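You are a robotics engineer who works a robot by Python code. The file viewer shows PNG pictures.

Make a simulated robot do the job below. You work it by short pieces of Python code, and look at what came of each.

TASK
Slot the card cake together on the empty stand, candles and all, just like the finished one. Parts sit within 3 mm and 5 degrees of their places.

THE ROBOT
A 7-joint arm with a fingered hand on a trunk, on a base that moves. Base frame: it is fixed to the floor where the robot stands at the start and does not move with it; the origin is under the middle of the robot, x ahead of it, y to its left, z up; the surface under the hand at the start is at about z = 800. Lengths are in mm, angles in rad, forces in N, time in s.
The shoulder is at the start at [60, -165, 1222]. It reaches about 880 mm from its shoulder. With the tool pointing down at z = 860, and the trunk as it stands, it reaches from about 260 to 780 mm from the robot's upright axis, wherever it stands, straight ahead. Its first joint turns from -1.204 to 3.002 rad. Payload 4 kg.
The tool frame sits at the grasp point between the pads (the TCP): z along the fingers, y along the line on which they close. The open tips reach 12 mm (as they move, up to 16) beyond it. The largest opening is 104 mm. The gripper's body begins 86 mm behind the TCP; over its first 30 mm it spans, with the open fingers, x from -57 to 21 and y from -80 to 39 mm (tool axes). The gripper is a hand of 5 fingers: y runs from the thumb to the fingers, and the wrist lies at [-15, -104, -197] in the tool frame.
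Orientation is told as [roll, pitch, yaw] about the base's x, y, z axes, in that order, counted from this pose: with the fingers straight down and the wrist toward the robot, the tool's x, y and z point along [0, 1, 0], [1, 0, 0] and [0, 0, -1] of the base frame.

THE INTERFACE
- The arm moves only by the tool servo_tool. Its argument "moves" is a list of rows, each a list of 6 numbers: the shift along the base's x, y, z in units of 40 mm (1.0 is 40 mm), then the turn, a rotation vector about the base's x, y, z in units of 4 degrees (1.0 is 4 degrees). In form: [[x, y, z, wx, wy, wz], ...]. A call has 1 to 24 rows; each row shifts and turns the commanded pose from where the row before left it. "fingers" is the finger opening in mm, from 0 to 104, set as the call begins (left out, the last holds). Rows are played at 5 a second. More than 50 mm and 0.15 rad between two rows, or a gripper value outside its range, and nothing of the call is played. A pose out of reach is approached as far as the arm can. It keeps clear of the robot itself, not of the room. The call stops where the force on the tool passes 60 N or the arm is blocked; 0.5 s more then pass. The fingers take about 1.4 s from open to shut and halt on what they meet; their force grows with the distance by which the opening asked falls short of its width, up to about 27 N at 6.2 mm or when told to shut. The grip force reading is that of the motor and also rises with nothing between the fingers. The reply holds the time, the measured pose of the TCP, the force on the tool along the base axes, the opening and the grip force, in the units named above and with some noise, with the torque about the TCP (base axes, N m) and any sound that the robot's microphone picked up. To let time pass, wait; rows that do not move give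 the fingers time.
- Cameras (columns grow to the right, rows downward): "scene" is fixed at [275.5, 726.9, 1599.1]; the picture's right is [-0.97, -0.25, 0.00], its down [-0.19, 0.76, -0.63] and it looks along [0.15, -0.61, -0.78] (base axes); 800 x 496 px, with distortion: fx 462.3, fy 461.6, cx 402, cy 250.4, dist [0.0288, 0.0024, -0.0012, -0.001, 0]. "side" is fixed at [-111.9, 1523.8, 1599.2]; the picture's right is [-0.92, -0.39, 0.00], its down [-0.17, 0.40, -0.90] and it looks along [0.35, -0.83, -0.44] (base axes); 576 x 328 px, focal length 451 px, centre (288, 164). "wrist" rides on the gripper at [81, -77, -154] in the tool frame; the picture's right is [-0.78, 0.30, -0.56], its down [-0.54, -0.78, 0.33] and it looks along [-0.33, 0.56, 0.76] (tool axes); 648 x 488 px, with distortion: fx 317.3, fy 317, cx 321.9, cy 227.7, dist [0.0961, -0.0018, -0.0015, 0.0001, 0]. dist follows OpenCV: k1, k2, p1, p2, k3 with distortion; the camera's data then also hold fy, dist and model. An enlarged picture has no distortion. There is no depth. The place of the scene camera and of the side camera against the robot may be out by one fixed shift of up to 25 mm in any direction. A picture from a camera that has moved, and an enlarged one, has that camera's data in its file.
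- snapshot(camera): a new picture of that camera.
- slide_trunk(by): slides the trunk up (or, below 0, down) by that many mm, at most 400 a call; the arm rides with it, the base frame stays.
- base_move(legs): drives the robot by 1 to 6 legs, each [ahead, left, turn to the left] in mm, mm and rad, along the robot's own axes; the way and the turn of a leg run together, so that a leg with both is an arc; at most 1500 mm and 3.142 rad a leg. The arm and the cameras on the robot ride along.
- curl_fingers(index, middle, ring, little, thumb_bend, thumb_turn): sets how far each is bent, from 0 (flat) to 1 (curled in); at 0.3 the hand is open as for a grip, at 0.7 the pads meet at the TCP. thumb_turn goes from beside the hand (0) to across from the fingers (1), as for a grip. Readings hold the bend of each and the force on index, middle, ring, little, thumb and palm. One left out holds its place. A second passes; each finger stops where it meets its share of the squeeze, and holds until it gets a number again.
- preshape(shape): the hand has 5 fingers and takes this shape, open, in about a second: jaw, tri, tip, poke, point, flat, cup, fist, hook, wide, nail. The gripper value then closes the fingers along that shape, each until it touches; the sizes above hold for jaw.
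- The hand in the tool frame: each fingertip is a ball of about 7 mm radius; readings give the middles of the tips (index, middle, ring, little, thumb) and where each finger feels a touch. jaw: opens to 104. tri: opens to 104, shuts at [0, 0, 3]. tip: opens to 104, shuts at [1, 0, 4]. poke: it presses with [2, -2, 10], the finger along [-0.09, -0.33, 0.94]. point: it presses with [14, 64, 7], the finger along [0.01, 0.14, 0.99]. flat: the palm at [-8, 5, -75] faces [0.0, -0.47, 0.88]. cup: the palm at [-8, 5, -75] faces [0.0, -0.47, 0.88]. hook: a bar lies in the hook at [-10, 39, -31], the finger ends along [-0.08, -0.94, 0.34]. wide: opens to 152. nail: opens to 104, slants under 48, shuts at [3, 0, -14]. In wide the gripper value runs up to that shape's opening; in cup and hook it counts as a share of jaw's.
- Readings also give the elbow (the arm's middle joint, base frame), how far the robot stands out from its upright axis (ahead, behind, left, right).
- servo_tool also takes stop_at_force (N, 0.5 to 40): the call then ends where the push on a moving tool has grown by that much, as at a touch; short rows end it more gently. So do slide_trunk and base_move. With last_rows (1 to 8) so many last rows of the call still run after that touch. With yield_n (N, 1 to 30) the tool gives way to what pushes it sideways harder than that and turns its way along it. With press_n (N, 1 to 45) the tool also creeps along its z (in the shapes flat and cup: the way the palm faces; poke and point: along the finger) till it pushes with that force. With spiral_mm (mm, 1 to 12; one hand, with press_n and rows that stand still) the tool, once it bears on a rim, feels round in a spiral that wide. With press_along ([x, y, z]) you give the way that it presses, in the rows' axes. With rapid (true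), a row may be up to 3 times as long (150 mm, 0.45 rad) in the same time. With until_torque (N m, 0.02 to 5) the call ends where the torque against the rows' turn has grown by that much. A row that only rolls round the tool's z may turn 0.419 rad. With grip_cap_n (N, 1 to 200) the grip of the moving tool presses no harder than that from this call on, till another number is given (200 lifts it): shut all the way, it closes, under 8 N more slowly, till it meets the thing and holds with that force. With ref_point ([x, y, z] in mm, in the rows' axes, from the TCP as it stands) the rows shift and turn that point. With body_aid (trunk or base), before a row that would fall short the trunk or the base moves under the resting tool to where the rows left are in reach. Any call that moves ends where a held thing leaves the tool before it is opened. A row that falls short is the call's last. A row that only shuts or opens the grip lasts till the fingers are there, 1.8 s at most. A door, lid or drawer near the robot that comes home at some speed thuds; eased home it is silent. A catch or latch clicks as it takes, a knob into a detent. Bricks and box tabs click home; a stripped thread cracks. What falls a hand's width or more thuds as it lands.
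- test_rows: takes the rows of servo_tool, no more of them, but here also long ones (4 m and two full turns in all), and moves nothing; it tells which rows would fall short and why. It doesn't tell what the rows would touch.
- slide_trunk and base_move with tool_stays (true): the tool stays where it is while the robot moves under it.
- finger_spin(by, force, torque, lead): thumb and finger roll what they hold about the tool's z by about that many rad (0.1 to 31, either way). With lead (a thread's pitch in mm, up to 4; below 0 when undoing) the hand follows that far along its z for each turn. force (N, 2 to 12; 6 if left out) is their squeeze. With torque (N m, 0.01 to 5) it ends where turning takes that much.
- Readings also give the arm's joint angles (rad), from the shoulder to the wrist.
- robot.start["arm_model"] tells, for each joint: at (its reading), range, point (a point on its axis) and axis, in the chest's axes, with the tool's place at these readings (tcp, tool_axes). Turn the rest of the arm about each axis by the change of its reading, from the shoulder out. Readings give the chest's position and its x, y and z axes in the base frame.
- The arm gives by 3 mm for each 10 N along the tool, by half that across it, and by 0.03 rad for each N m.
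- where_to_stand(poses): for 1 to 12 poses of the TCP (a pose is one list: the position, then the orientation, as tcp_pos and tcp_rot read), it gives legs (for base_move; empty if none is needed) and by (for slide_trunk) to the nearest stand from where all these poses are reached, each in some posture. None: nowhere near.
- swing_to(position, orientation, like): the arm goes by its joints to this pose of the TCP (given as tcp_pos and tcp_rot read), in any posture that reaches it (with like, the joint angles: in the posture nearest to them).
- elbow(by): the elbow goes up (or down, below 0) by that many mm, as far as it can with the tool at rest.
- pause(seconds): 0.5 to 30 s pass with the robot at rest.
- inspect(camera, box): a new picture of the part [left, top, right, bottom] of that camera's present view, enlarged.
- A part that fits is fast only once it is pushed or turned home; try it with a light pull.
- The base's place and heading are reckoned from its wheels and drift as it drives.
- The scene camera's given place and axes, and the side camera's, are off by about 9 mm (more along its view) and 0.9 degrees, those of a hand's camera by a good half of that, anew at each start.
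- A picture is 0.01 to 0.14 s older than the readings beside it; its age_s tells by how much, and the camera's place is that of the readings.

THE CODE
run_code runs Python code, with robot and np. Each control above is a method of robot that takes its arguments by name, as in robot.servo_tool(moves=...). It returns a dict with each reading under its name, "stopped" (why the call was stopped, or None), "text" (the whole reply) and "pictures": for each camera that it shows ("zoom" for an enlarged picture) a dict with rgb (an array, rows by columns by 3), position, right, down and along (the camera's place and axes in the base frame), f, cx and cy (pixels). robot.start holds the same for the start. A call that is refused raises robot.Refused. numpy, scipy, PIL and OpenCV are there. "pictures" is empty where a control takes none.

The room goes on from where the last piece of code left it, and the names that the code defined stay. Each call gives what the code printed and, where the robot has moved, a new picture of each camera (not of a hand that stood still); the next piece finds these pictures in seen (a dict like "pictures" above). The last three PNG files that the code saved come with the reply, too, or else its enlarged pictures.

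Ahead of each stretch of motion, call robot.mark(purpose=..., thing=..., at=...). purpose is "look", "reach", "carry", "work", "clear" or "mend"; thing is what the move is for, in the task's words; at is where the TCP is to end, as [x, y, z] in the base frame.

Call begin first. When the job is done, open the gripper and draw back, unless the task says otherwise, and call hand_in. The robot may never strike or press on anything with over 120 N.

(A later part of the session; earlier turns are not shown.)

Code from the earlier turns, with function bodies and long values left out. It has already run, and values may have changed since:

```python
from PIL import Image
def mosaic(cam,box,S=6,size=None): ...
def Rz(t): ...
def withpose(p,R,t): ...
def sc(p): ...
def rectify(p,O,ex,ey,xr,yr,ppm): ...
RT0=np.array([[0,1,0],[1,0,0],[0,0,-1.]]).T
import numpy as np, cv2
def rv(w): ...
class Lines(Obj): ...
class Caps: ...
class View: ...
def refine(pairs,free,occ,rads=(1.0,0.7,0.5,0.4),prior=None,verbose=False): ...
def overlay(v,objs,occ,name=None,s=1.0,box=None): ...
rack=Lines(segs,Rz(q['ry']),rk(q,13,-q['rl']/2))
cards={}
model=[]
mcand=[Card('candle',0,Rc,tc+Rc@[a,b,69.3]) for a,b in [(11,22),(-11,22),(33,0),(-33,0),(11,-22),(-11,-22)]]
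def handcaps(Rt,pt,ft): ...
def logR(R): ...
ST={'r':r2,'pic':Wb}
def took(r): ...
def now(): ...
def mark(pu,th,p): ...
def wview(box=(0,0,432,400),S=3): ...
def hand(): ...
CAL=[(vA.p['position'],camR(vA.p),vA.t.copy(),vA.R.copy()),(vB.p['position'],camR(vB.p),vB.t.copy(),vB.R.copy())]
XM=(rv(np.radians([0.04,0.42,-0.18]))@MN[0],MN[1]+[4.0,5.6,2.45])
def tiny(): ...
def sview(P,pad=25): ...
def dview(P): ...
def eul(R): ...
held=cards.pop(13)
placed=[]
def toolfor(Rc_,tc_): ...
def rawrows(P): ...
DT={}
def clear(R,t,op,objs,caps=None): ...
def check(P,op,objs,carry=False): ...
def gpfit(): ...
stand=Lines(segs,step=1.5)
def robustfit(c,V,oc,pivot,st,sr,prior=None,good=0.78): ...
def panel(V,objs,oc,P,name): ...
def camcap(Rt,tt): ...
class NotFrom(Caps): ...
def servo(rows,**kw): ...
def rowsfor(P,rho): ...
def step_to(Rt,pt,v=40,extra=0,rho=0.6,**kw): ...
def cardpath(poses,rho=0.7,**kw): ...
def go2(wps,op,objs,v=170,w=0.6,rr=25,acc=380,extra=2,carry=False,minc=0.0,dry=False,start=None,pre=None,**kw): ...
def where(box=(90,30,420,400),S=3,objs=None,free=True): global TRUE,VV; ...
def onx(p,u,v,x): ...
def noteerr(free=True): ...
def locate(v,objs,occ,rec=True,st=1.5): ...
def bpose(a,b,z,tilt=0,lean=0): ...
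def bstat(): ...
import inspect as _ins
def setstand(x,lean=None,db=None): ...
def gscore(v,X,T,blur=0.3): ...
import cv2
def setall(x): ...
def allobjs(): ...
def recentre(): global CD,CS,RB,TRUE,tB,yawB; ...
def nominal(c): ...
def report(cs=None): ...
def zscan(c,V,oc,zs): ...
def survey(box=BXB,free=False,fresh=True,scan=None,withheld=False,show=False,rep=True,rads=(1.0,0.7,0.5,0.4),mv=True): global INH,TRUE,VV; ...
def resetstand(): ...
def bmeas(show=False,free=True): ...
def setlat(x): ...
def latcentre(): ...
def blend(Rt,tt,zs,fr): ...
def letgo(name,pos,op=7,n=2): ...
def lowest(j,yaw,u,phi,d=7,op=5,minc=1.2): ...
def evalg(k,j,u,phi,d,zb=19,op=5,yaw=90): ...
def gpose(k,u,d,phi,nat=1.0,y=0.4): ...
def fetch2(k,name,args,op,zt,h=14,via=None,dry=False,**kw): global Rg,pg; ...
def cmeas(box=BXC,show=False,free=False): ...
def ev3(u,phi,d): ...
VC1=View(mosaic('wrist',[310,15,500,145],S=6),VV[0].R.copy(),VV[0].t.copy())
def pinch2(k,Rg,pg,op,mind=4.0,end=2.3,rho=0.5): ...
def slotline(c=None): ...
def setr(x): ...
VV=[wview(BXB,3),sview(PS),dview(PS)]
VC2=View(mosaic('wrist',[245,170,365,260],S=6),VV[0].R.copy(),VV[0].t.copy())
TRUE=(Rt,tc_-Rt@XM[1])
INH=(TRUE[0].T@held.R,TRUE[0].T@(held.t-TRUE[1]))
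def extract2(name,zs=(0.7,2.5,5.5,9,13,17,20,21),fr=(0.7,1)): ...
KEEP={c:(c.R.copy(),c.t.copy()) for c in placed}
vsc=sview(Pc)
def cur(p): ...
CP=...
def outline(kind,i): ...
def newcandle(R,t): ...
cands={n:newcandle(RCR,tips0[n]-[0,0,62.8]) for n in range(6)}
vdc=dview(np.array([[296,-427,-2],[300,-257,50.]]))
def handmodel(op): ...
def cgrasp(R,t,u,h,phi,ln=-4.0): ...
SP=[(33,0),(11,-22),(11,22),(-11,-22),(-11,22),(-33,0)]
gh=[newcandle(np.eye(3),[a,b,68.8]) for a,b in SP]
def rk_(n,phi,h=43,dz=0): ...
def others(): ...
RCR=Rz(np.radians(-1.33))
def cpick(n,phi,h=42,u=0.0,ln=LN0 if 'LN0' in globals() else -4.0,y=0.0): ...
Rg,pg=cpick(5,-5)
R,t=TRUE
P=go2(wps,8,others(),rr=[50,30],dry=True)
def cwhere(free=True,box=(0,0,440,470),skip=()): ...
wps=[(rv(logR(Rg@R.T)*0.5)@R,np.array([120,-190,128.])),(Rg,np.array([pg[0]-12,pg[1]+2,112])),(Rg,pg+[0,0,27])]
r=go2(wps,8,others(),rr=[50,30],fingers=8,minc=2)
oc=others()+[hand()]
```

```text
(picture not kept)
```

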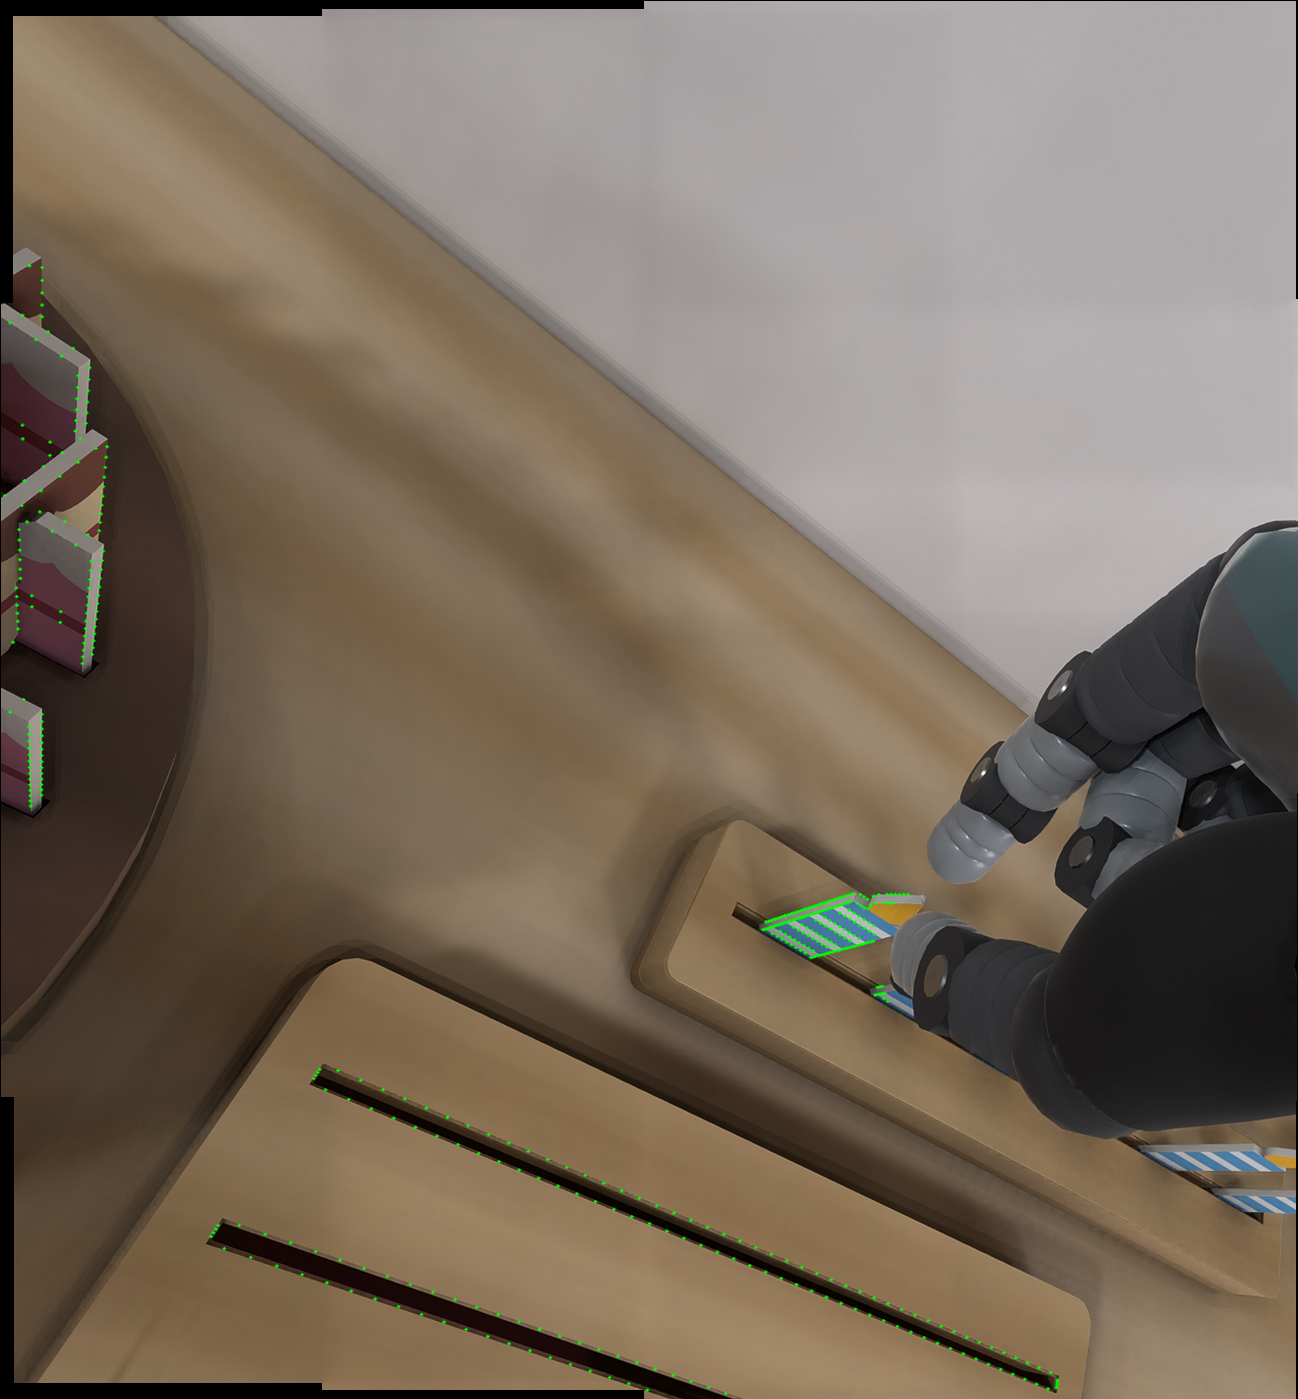

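```python
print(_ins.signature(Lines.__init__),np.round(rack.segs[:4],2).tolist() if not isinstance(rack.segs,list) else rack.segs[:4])
handcaps_tri=handcaps
def handcaps(Rt,pt,ft):
    ft=np.array(ft,float);op=float(np.clip(ft[0,1]-ft[4,1]-13,0,30));f=lambda v:Rt@np.array(v,float)+pt
    caps=[(f(a),f(b),r+(1.6 if k in(0,6) else 2.5)) for k,(a,b,r) in enumerate(handmodel(op)[:9])]
    caps+=[(f([0,-36,-46]),f([0,-30,-90]),19)]+[(f([x,12,-85]),f([x,-60,-130]),22) for x in (5,-18,-40)]+[(f([x,20,-45]),f([x,-8,-45]),11) for x in (-26,-40)]+[(f([-15,-65,-135]),f([-15,-120,-220]),45)]
    return Caps(caps)
ctr=np.mean([c.t for c in cands.values()],0);print(ctr)
pv=withpose(VV[0].p,VV[0].R,VV[0].t)
ims=[np.asarray(rectify(p,np.array([ctr[0],ctr[1],-1.1]),RCR[:,1],RCR[:,0],yr,(-25,25),10)) for p,yr in ((pv,(75,120)),(withpose(VC2.p,VC2.R,VC2.t),(75,120)),(sc(vsc.p),(75,120)),(sc(vsc.p),(-120,-75)),(withpose(VC1.p,VC1.R,VC1.t),(-120,-75)))]
for g in ims:
    g.setflags(write=True) if False else None
G=np.hstack(ims).copy()
for k in range(5):
    for y in (-1.35,1.35):
        for x in range(0,450,50): cv2.circle(G,(k*450+x,int(250+y*10)),1,(0,255,0),-1)
Image.fromarray(G).save('c11.png')
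```

```text
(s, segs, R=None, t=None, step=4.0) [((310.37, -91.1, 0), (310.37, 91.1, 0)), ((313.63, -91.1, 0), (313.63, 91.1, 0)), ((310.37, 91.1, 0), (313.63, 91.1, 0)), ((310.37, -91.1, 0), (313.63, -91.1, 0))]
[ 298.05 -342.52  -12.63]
at 321 s; pictures: none, as the robot has not moved
```

View /c11.png

```text
The path /c11.png does not exist. Please provide a valid path.
```

```python
import os;print(os.getcwd(),G.shape)
Image.fromarray(G).resize((1800,400),Image.LANCZOS).save('slot_a.png')
```

```text
/workdir/runs/start0 (500, 2250, 3)
at 321 s; pictures: slot_a.png
```

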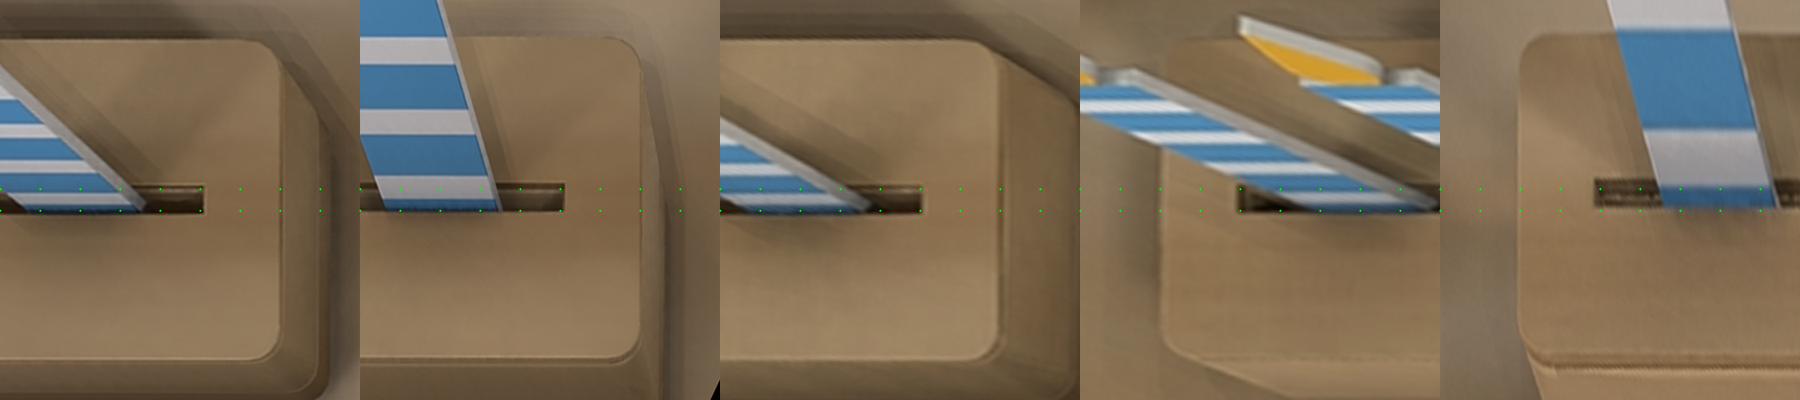

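```python
sg=[((x,-100.5,0),(x,100.5,0)) for x in (-1.7,1.7)]+[((-1.7,y,0),(1.7,y,0)) for y in (-100.5,100.5)]+[((x,-104,0),(x,104,0)) for x in (-19.9,19.9)]+[((-14,y,0),(14,y,0)) for y in (-109.9,109.9)]
crack=Lines(sg,RCR.copy(),np.array([ctr[0],ctr[1],-0.95]),step=2.5);EXTRA=[crack]
oc=others()+[hand()]
print(refine([(v,crack) for v in (VV[0],VC2,vsc,vdc)],[crack],oc,rads=(0.7,0.5,0.4),prior={crack:(np.ones(3)*0.4,np.ones(3)*0.002)})[0],crack.t,eul(crack.R))
def cwhere(free=True,box=(0,0,480,480),skip=()):
    where(box,objs=[rack,crack]+model+[c for n,c in cands.items() if n not in skip],free=free)
PC=np.array([0.4,-0.4,3.4])
def ctips(c):
    ft=np.array(ST['r']['fingertips'])[[0,4]];return ((np.vstack([ft,PC])@TRUE[0].T+TRUE[1]-c.t)@c.R)
Rg,pg=cpick(5,-5,h=42,ln=-5.0)
r=step_to(Rg,pg,v=40,stop_at_force=2.5,rho=0.5);cwhere(free=False);print('err',TRUE[1]-pg,ctips(cands[5]).ravel())
```

```text
[(99, 113, 0.067), (67, 136, 0.086), (111, 114, 0.135), (148, 193, 0.213)] [ 297.81 -342.41   -0.62] [ 0.07 -0.04 -1.32]
step [  0.72   0.08 -27.96] [-0.01 -0.87  0.13]
tcpW [ 297.9  -258.01   31.81] rot [-4.98 -4.8  -1.15] F [ 0.02  0.51 -0.2 ] T [0.   0.01 0.03] w 7.9 gf 0.1 stop None t 322.4
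cam shift [0.54 0.49 0.9 ] [ 0.03  0.01 -0.02] inl 0.89 533 sig [0.22 0.21 0.16]
true [ 298.37 -257.47   32.62] [-4.95 -4.78 -1.18]
n [-1.71  0.14 -0.05  0.11  0.1  -0.08] 0.0
err [-1.56 -0.07 -0.46] [  9.87   0.39  41.56 -13.07  -0.63  41.12  -1.57  -0.1   41.54]
at 322 s; pictures: scene, wrist, side, t0.png
```

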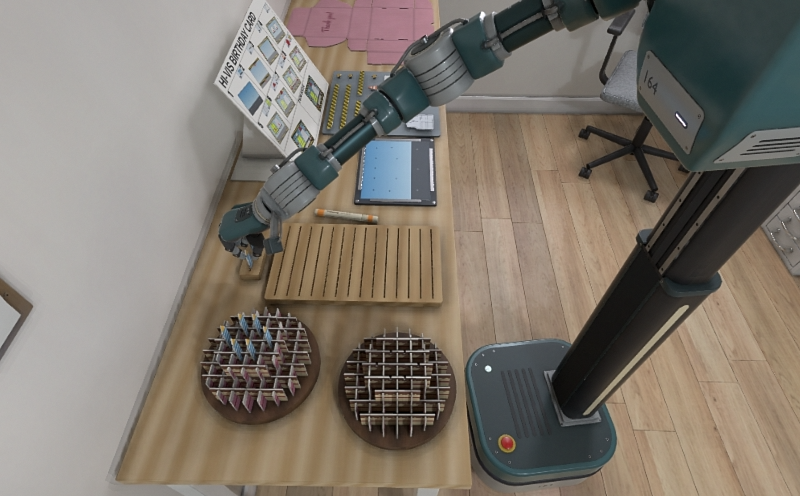

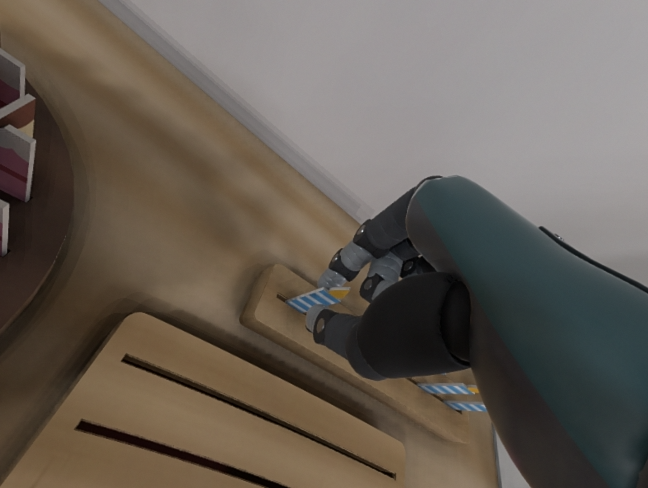

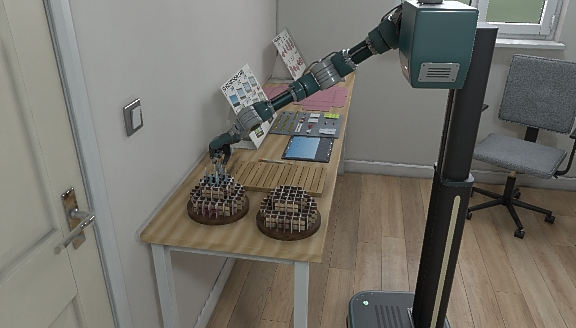

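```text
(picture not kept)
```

```python
R,t=TRUE
r=servo(rawrows([TRUE,(R,t+[1.4,0,0])])+[[0]*6]*3,fingers=0,grip_cap_n=5);print(r['fingertips'][0],r['fingertips'][4],r['finger forces'],r.get('touch'))
CB=(225,235,405,370)
def cfit(V,c,oc,pivot,st=0.8,sr=(0.02,0.03,0.05),prior=None):
    return robustfit(c,V,oc,pivot,st,list(sr),prior=prior,good=0.8)
def cmeasure(statics,box=(0,0,480,480),free=False,st=0.8,sr=(0.02,0.03,0.05),show=True,first=False):
    global TRUE,VV,INH
    v=wview(box,3)
    if not first: R,t=now();held.R=R@INH[0];held.t=R@INH[1]+t
    locate(v,statics,others()+[held,hand()]);gpfit()
    Rt=v.R@XM[0].T;tt=v.t-Rt@XM[1];TRUE=(Rt,tt);noteerr(free)
    if not first: held.R=Rt@INH[0];held.t=Rt@INH[1]+tt
    P=np.vstack(held.lines());vz=View(mosaic('wrist',list(CB),S=6),v.R.copy(),v.t.copy());VV=[vz,sview(P),dview(P)];VV[2].wt=0.5
    oc=others()+[handcaps(Rt,tt,ST['r']['fingertips']),NotFrom(camcap(Rt,tt),v.t)]
    f,s,sg=cfit(VV,held,oc,Rt@PC+tt,st,sr)
    INH=(Rt.T@held.R,Rt.T@(held.t-tt));print('fit',round(f,2),s,'sig',sg[:3],np.degrees(sg[3:6]))
    print('candle',held.t,eul(held.R),'slot top',held.R@[0,0,8.2]+held.t,'in hand',eul(INH[0]@RT0),'tips',ctips(held).ravel(),'true',tt)
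    if show: panel(VV,[held],oc,P,'cm%d.png'%len(CAL))
    else: tiny()
    return f
held=cands.pop(5)
RST=lambda:[rack,crack]+model+list(cands.values())
cmeasure(RST(),first=True)
```

```text
tcpW [ 300.74 -256.33   32.33] rot [-4.96 -4.77 -1.3 ] F [-0.48  0.53  0.5 ] T [-0.    0.03  0.01] w 0.0 gf 4.9 stop None t 323.7
[1.0, 6.0, 4.2] [-0.1, -6.2, 3.7] [4.9, 0.0, 0.0, 0.0, 4.9, 0.1] [[1.0, 0.5, 3.2], None, None, None, [-0.5, -0.6, 3.5]]
cam shift [-0.7  -0.89  0.03] [-0.03 -0.06  0.05] inl 0.86 373 sig [0.37 0.21 0.17]
n [-1.2   0.39 -0.17  0.07  0.05 -0.15] 0.0
fit 0.92 [(118, 123, 0.026), (126, 132, 0.035), (129, 150, 0.105)] sig [0.14 0.23 0.25] [0.3  0.17 0.54]
candle [ 299.97 -257.8   -12.62] [-0.68  1.13 -0.01] slot top [ 300.13 -257.7    -4.42] in hand [ 5.96  4.29 -1.31] tips [ 5.86  0.61 41.51 -6.36 -0.22 40.81 -0.61  0.2  41.68] true [ 300.28 -257.21   32.5 ]
at 324 s; pictures: scene, wrist, side, cm125.png
```

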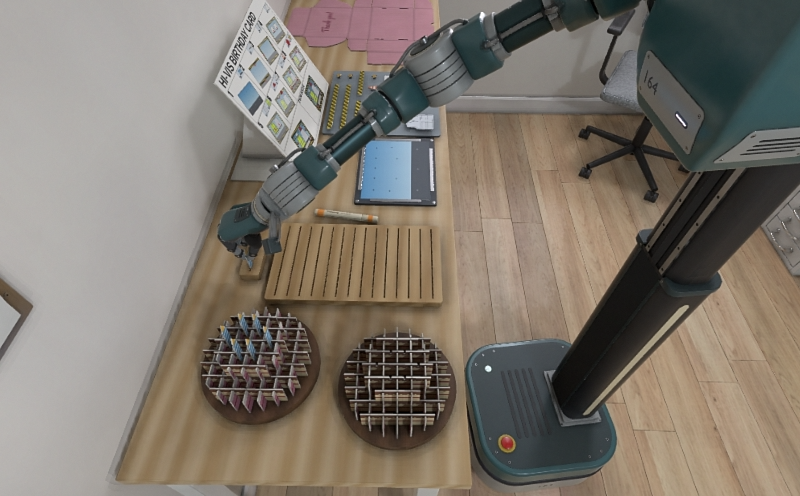

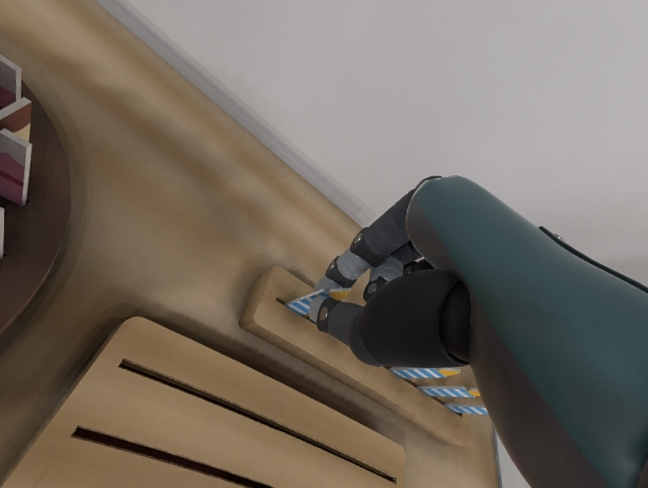

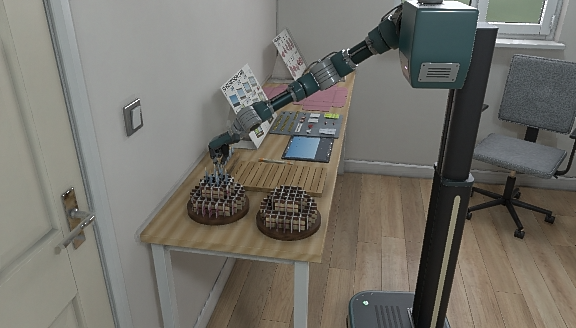

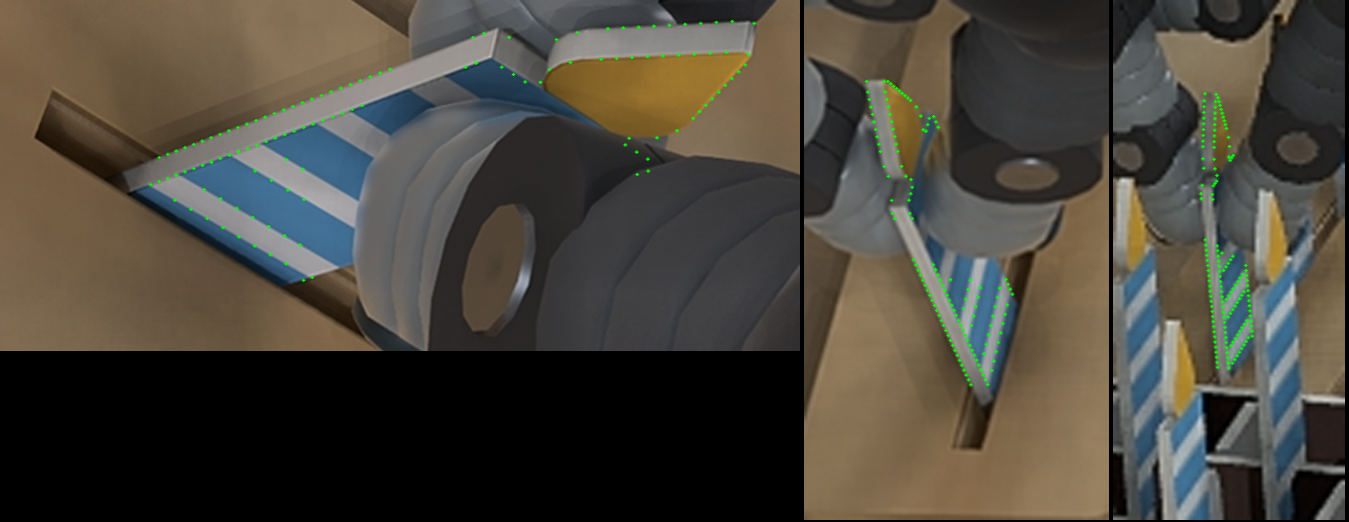

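```python
def cextract(show=False):
    R,t=TRUE;mark('carry','candle',t+[0,0,19]);ln=logR(RCR.T@held.R)[1];da=-ln*34*0.7;held.zmin=None
    r=servo(rowsfor([TRUE]+[(R,t+[da,0,z]) for z in (1,4,8,12.5,17,19)],1.0),stop_at_force=2.5);print(r['finger forces'],r['fingertips'][0],r['fingertips'][4])
    f=cmeasure(RST(),show=show);return f>0.7 and r['finger forces'][4]>2 and held.t[2]>2
ok=cextract(True);print(ok)
```

```text
tcpW [ 300.   -257.26   50.72] rot [-4.95 -4.85 -1.22] F [-0.29  0.49 -0.2 ] T [-0.02  0.03 -0.04] w 0.0 gf 4.6 stop None t 325.3
[5.1, 0.1, 0.1, 0.0, 5.1, 0.0] [1.0, 6.0, 4.2] [0.5, -6.6, 2.7]
cam shift [ 1.37 -0.12  0.06] [0.   0.01 0.01] inl 0.84 370 sig [0.51 0.35 0.21]
n [ 0.36  0.24 -0.9   0.11  0.04 -0.12] 0.0
fit 0.92 [(177, 190, 0.028), (186, 200, 0.048), (192, 215, 0.113)] sig [0.11 0.17 0.22] [0.23 0.14 0.32]
candle [ 301.33 -257.29    5.93] [-0.07  0.07  2.96] slot top [ 301.34 -257.28   14.13] in hand [ 4.78  5.01 -4.17] tips [ 6.36  0.08 41.1  -6.32  0.59 41.54 -0.11  0.   41.39] true [ 301.38 -257.35   50.76]
True
at 325 s; pictures: scene, wrist, side, cm126.png
```

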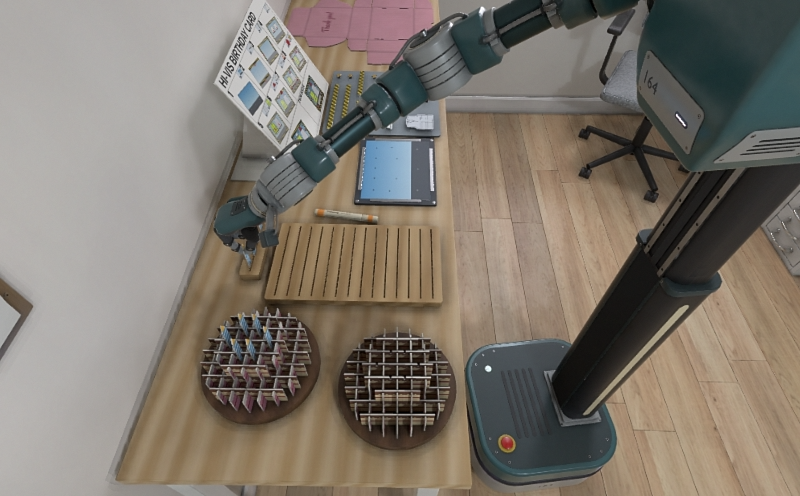

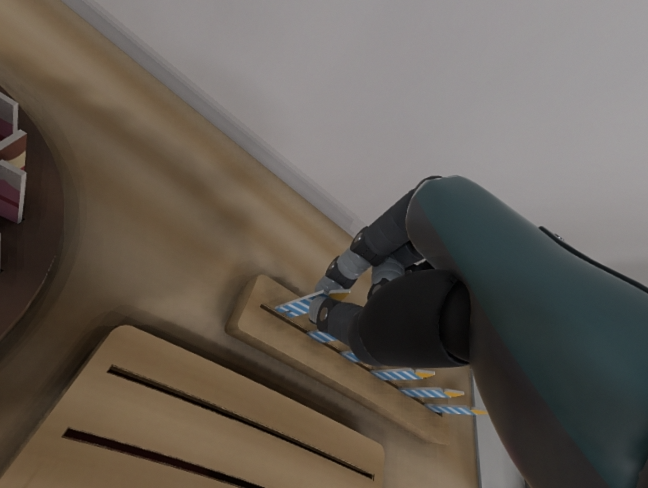

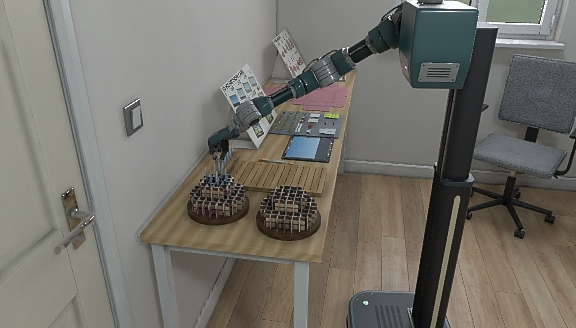

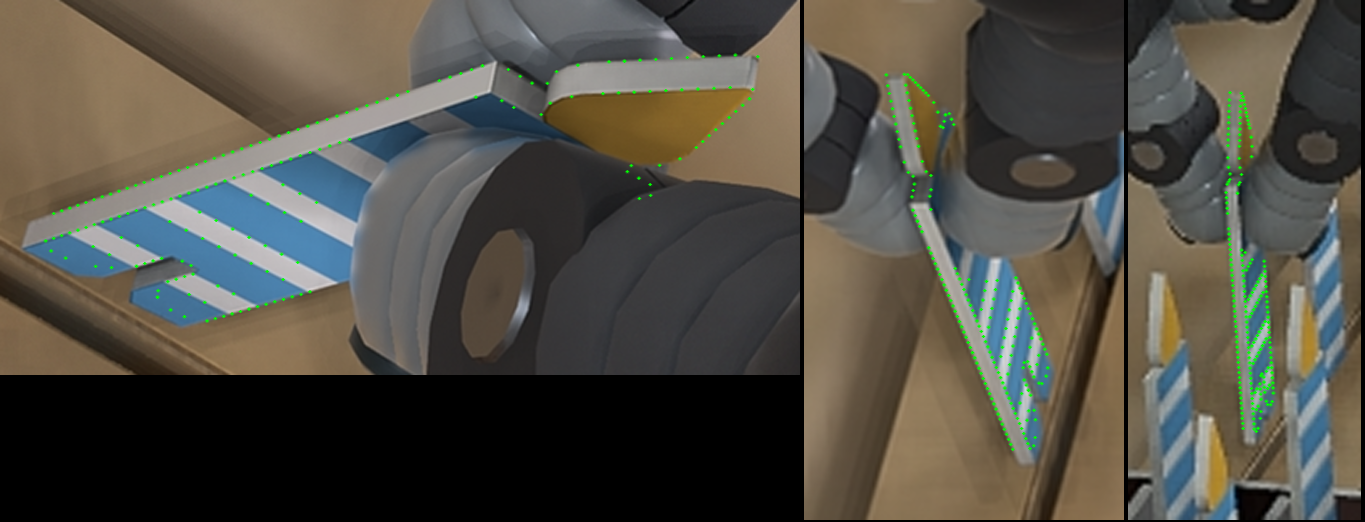

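```python
v=VV[0]
g=np.asarray(rectify(withpose(v.p,v.R,v.t),held.t-held.R[:,0],held.R[:,1],held.R[:,2],(-10,10),(-6,22),30)).copy()
for y,z in CP: cv2.circle(g,(int(round((y+10)*30)),int(round((22-z)*30))),3,(255,0,0),-1)
for z in range(-6,22,1): cv2.line(g,(0,int((22-z)*30)),(12 if z%5 else 30,int((22-z)*30)),(0,255,0),1)
Image.fromarray(g).save('foot.png')
```

```text
at 325 s; pictures: foot.png
```

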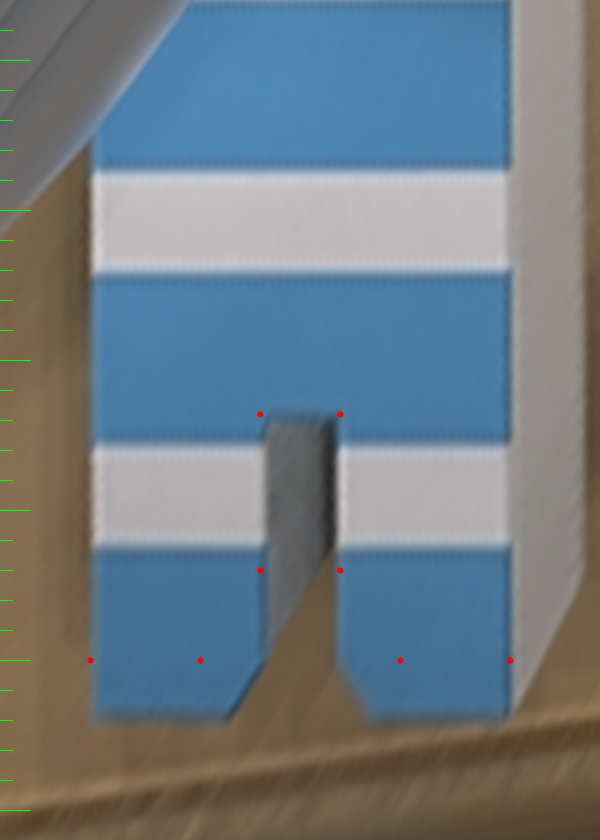

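```python
CP[:8]=[(-7,-2),(-2.35,-2),(-1.2,0),(-1.2,8.2),(1.2,8.2),(1.2,0),(2.35,-2),(7,-2)];DT.pop(('candle',0),None)
def renew(c):
    n=newcandle(c.R,c.t);n.zmin=getattr(c,'zmin',None);return n
held=renew(held);mcand[:]=[renew(c) for c in mcand]
for n in cands: cands[n]=renew(cands[n])
for c,(R_,t_) in KEEP.items(): c.R,c.t=R_.copy(),t_.copy()
def notch(a,b):
    c=[o for o in placed if o.kind=='brown' and o.pos==round(b/22)][0];p=c.R@[0,-a,80]+c.t;return p[:2]
def cpose(xy,z,lean=0,tilt=0): return Rz(np.radians(-0.3))@rv([np.radians(tilt),np.radians(lean),0]),np.array([xy[0],xy[1],z])
SST=lambda:[stand]+model+placed+mcand
def ccarry(ab,z=92.5,via=None,dry=False,zt=None,v=175):
    global XY
    XY=notch(*ab);Rt,pt=toolfor(*cpose(XY,z));R,t=TRUE;zt=zt or pt[2]+14
    wps=[(R,np.array([t[0],t[1],t[2]+62]))]+(via or [(rv(logR(Rt@R.T)*0.7)@R,np.array([95,-150,zt+3])),(Rt,np.array([pt[0]+2,pt[1]-8,zt]))])+[(Rt,pt)]
    if dry:
        P=go2(wps,0,others(),rr=[25,60,10],carry=True,v=v,acc=320,dry=True);print([check(P[i:i+2],0,others(),True)[0] for i in range(len(P)-1)]);return
    mark('carry','candle',pt-[0,0,z-73]);r=go2(wps,0,others(),rr=[25,60,10],carry=True,v=v,acc=320,extra=3,minc=3);print(r['finger forces'],XY)
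    return cmeasure(SST(),box=(0,30,440,480),free=True,st=1.2,sr=(0.04,0.03,0.05))
ccarry((33,0),dry=True)
ccarry((33,0))
```

```text
rows 17 clear (6.8, 'card', ('brown', 0, [-0.0, 0.0]), [33.0, -0.0, 137.0]) aim [ 32.83  -0.39 137.33] [-5.02 -4.77 -4.47]
[19.8, 19.8, 20.9, 35.1, 62.0, 92.9, 92.9, 88.0, 88.1, 95.6, 76.1, 48.7, 26.9, 20.3, 18.5, 10.2, 6.8]
rows 17 clear (6.8, 'card', ('brown', 0, [-0.0, 0.0]), [33.0, -0.0, 137.0]) aim [ 32.83  -0.39 137.33] [-5.02 -4.77 -4.47]
tcpW [ 33.56   0.74 138.4 ] rot [-5.   -4.86 -4.38] F [-0.22  0.36  1.  ] T [-0.03  0.02 -0.01] w 0.0 gf 4.9 stop None t 329.4
[4.8, 0.0, 0.0, 0.0, 4.7, 0.0] [32.84 -0.27]
cam shift [ 0.38  1.03 -0.94] [-0.06  0.05 -0.02] inl 0.84 5149 sig [0.05 0.08 0.07]
n [ 0.95  2.    0.15 -0.05 -0.04  0.08] 0.0
fit 0.88 [(177, 194, 0.015), (124, 147, 0.06), (157, 180, 0.145)] sig [0.07 0.11 0.15] [0.19 0.1  0.3 ]
candle [32.21  0.48 92.66] [-1.01  2.99  3.62] slot top [ 32.64   0.64 100.85] in hand [ 7.6   4.09 -8.19] tips [ 5.82  0.14 41.47 -6.13 -0.22 41.28 -0.65  0.49 41.42] true [ 33.77   1.61 137.49]
at 329 s; pictures: scene, wrist, side, cm127.png
```

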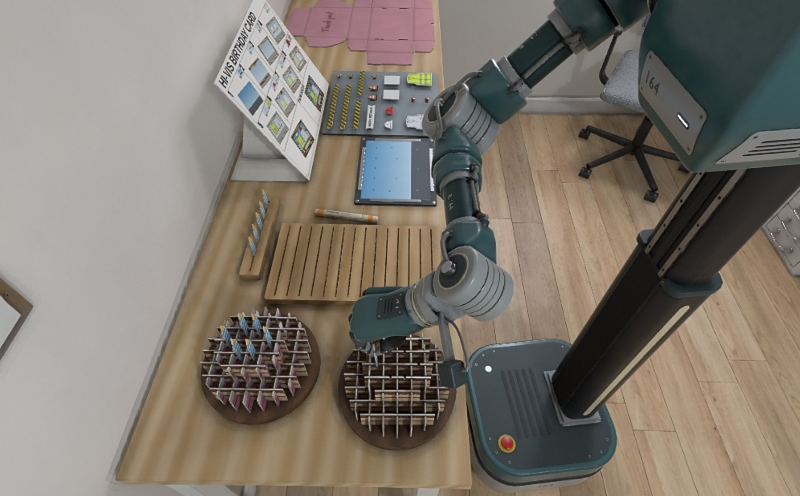

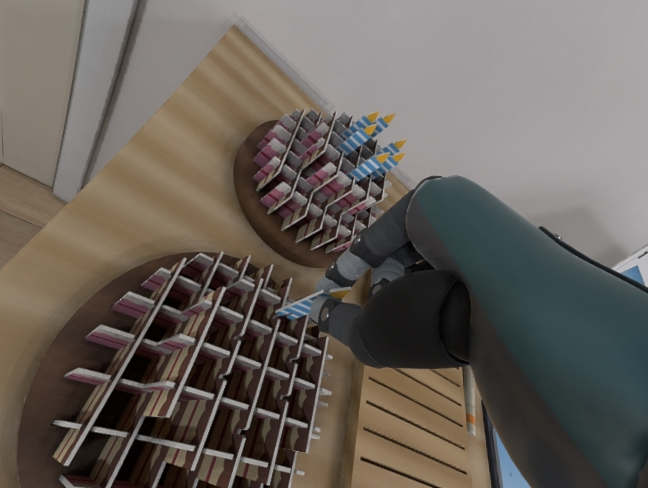

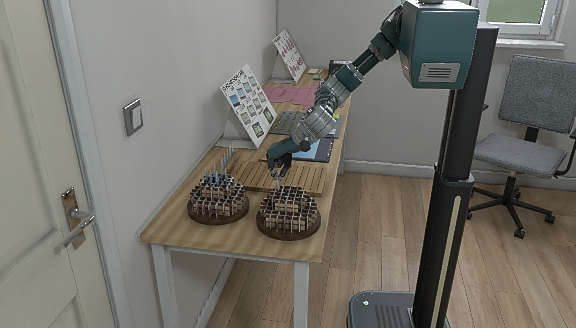

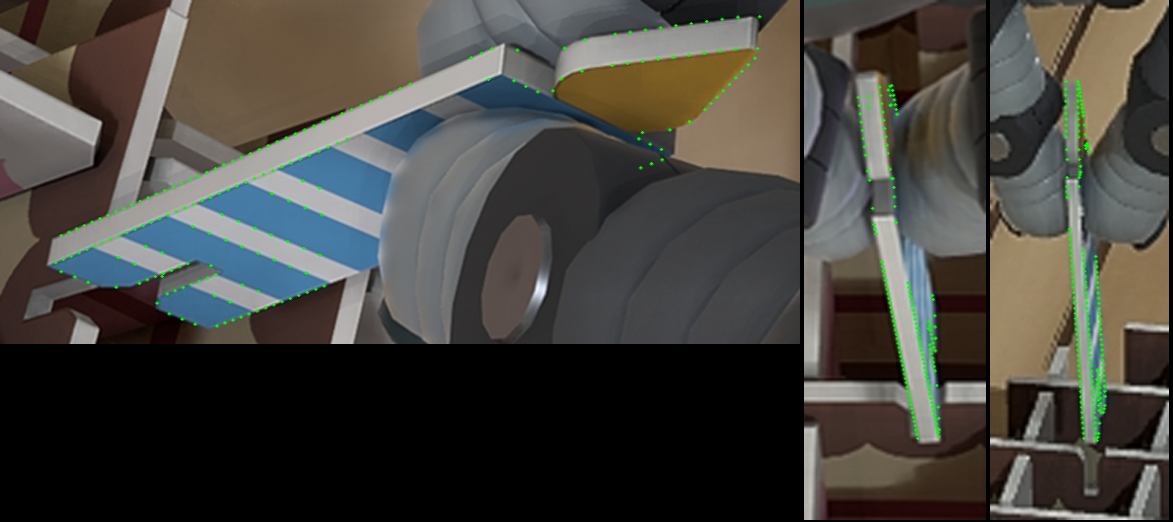

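```python
CX=(0,30,440,480)
def cstep(zs,fr,rho=0.7,lean=0,tilt=0,d=(0,0),force=2.0,show=False,keep=0.0):
    Rc_,tc_=cpose(XY+np.array(d),0,lean,tilt)
    Rc_=rv(logR(held.R@Rc_.T)*keep)@Rc_;tc_=tc_-np.r_[(Rc_@[0,0,4])[:2],0]
    r=cardpath(blend(Rc_,tc_,zs,fr),rho=rho,stop_at_force=force);print(r['finger forces'],r['fingertips'][0],r['fingertips'][4])
    f=cmeasure(SST(),box=CX,show=show);print('off foot',(held.R@[0,0,-1]+held.t)[:2]-XY,'slot',(held.R@[0,0,8]+held.t)[:2]-XY);return f
cstep([91.3,89.5,88,87.7],[0.35,0.8,1])
```

```text
total [-1.67 -1.57 -4.92] [ 1.   -3.   -3.92]
tcpW [ 31.05  -1.51 131.87] rot [-4.07 -7.75 -8.65] F [ 1.12 -0.07  0.4 ] T [ 0.01 -0.05  0.02] w 0.0 gf 5.6 stop None t 331.2
[4.6, 0.0, 0.1, 0.0, 4.5, 0.0] [1.0, 6.0, 4.2] [0.6, -6.4, 2.7]
cam shift [ 0.38 -0.05 -0.24] [-0.02 -0.01 -0.01] inl 0.84 4942 sig [0.05 0.07 0.07]
n [-0.1  -0.43 -0.8  -0.   -0.2  -0.12] 0.0
fit 0.89 [(189, 196, 0.015), (143, 170, 0.05), (195, 225, 0.115)] sig [0.06 0.1  0.13] [0.19 0.08 0.28]
candle [32.65 -1.23 86.61] [ 0.56 -0.9  -1.96] slot top [32.52 -1.31 94.81] in hand [ 6.97  4.58 -6.63] tips [ 6.02  0.   41.59 -6.43  1.1  41.55 -0.46  0.18 41.62] true [ 31.43  -1.61 131.66]
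off foot [-0.18 -0.95] slot [-0.32 -1.04]
at 331 s; pictures: scene, wrist, side, t0.png
```

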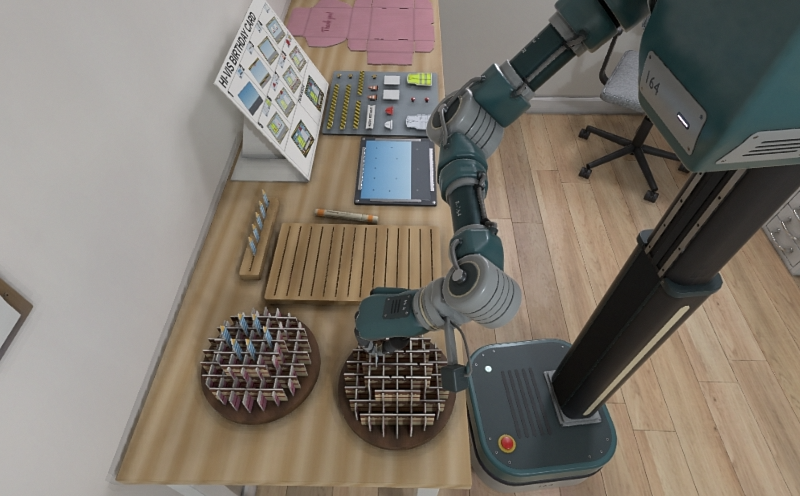

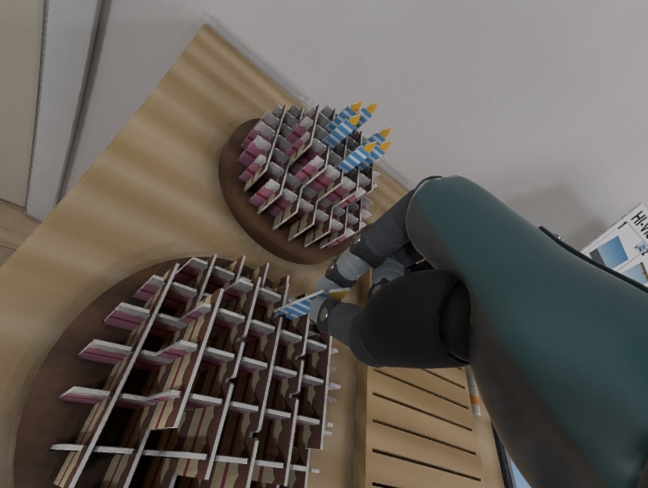

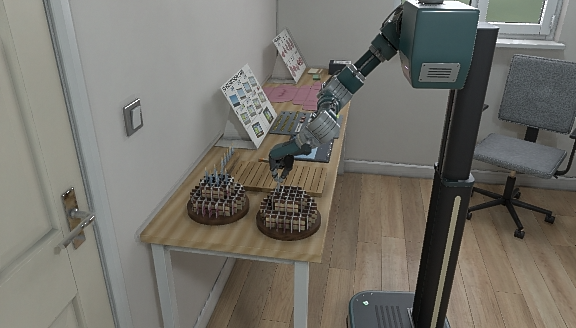

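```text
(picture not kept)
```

```python
cstep([85.8,83.5,81.2,80],[0.8,1],rho=0.9,keep=0.7)
```

```text
total [ 0.45  1.11 -6.61] [-0.17  0.27  0.5 ]
tcpW [ 31.41  -2.63 126.96] rot [-4.55 -7.15 -8.07] F [ 0.44  0.1  -0.9 ] T [0.03 0.   0.05] w 0.0 gf 4.5 stop None t 332.3
[4.7, 0.0, 0.0, 0.0, 4.6, 0.0] [1.0, 6.0, 4.2] [0.6, -6.4, 2.7]
cam shift [-0.46  1.08 -0.36] [-0.03 -0.09 -0.02] inl 0.84 4936 sig [0.05 0.07 0.07]
n [-0.84 -1.53  0.99 -0.32  0.12 -0.09] 0.0
fit 0.92 [(183, 190, 0.02), (131, 152, 0.057), (195, 213, 0.13)] sig [0.06 0.12 0.14] [0.21 0.09 0.29]
candle [31.95 -0.54 81.69] [ 1.63 -0.35 -1.45] slot top [31.9  -0.77 89.88] in hand [ 7.07  6.14 -6.52] tips [ 5.99  0.04 41.63 -6.46  1.13 41.55 -0.48  0.22 41.65] true [ 31.13  -1.64 126.77]
off foot [-0.88 -0.23] slot [-0.94 -0.49]
at 332 s; pictures: scene, wrist, side, t1.png
```

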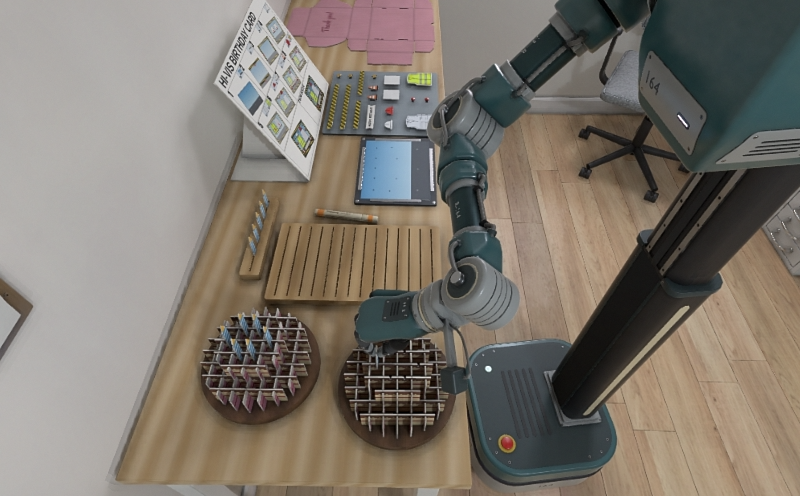

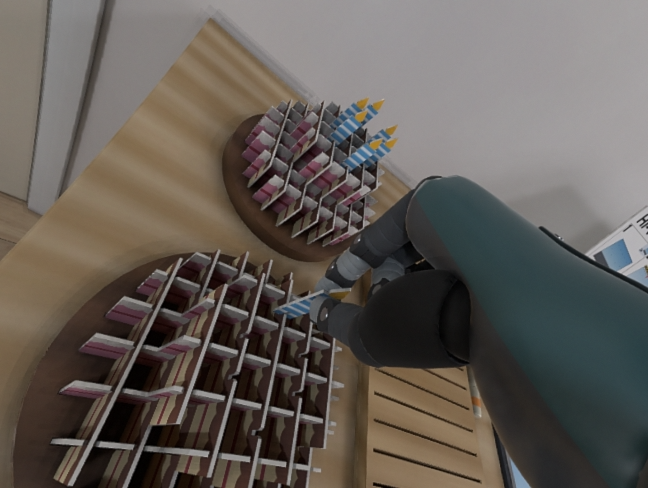

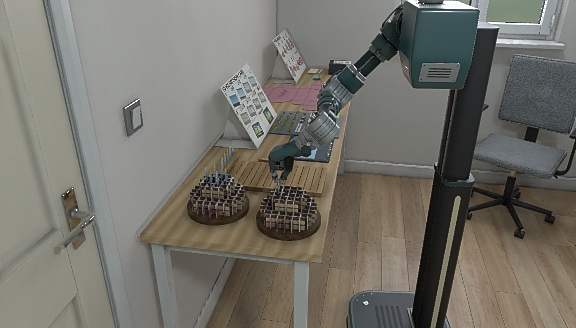

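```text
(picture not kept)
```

```python
def cdown(zend,zs=None,rho=0.7,force=2.0,gain=1.0):
    """translate only: bring the pinch over the notch and go down"""
    R,t=TRUE;pp=R@PC+t;q=(pp-held.t)@held.R;d=(XY-(pp-held.R[:,1]*q[1]-held.R[:,0]*q[0])[:2])*gain;dz=held.t[2]-zend
    n=max(2,int(np.ceil(dz/3)));zs=zs or list(np.r_[0.8,np.linspace(0.8,dz,n+1)[1:]])
    print('shift',d,dz)
    r=servo(rowsfor([TRUE]+[(R,t+np.r_[d*min(1,0.7+0.3*k),-z]) for k,z in enumerate(zs)],rho),stop_at_force=force);print(r['finger forces'],r['fingertips'][0],r['fingertips'][4])
    f=cmeasure(SST(),box=CX,show=True);print('off foot',(held.R@[0,0,-1]+held.t)[:2]-XY,'slot',(held.R@[0,0,8]+held.t)[:2]-XY);return f
cdown(72.8,gain=0.8)
```

```text
shift [0.93 1.16] 8.8850463319027
tcpW [ 31.87  -0.23 116.62] rot [-4.55 -7.4  -8.09] F [ 0.53  0.48 -0.3 ] T [-0.03  0.02  0.  ] w 0.0 gf 5.5 stop None t 333.5
[4.7, 0.1, 0.0, 0.1, 4.6, 0.0] [1.0, 6.0, 4.2] [0.6, -6.4, 2.7]
cam shift [ 0.96  0.21 -0.01] [-0.06  0.16 -0.03] inl 0.84 4676 sig [0.05 0.07 0.07]
n [-0.25 -0.77 -0.69 -0.27  0.09 -0.08] 0.0
fit 0.91 [(166, 173, 0.023), (122, 133, 0.072), (152, 177, 0.141)] sig [0.08 0.13 0.15] [0.22 0.11 0.37]
candle [32.94 -0.23 71.36] [ 0.06  0.03 -1.36] slot top [32.94 -0.24 79.56] in hand [ 7.33  4.59 -6.74] tips [ 5.98  0.02 41.71 -6.47  1.14 41.59 -0.5   0.21 41.7 ] true [ 32.4   -0.19 116.5 ]
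off foot [0.1  0.05] slot [0.1  0.04]
at 334 s; pictures: scene, wrist, side, cm130.png
```

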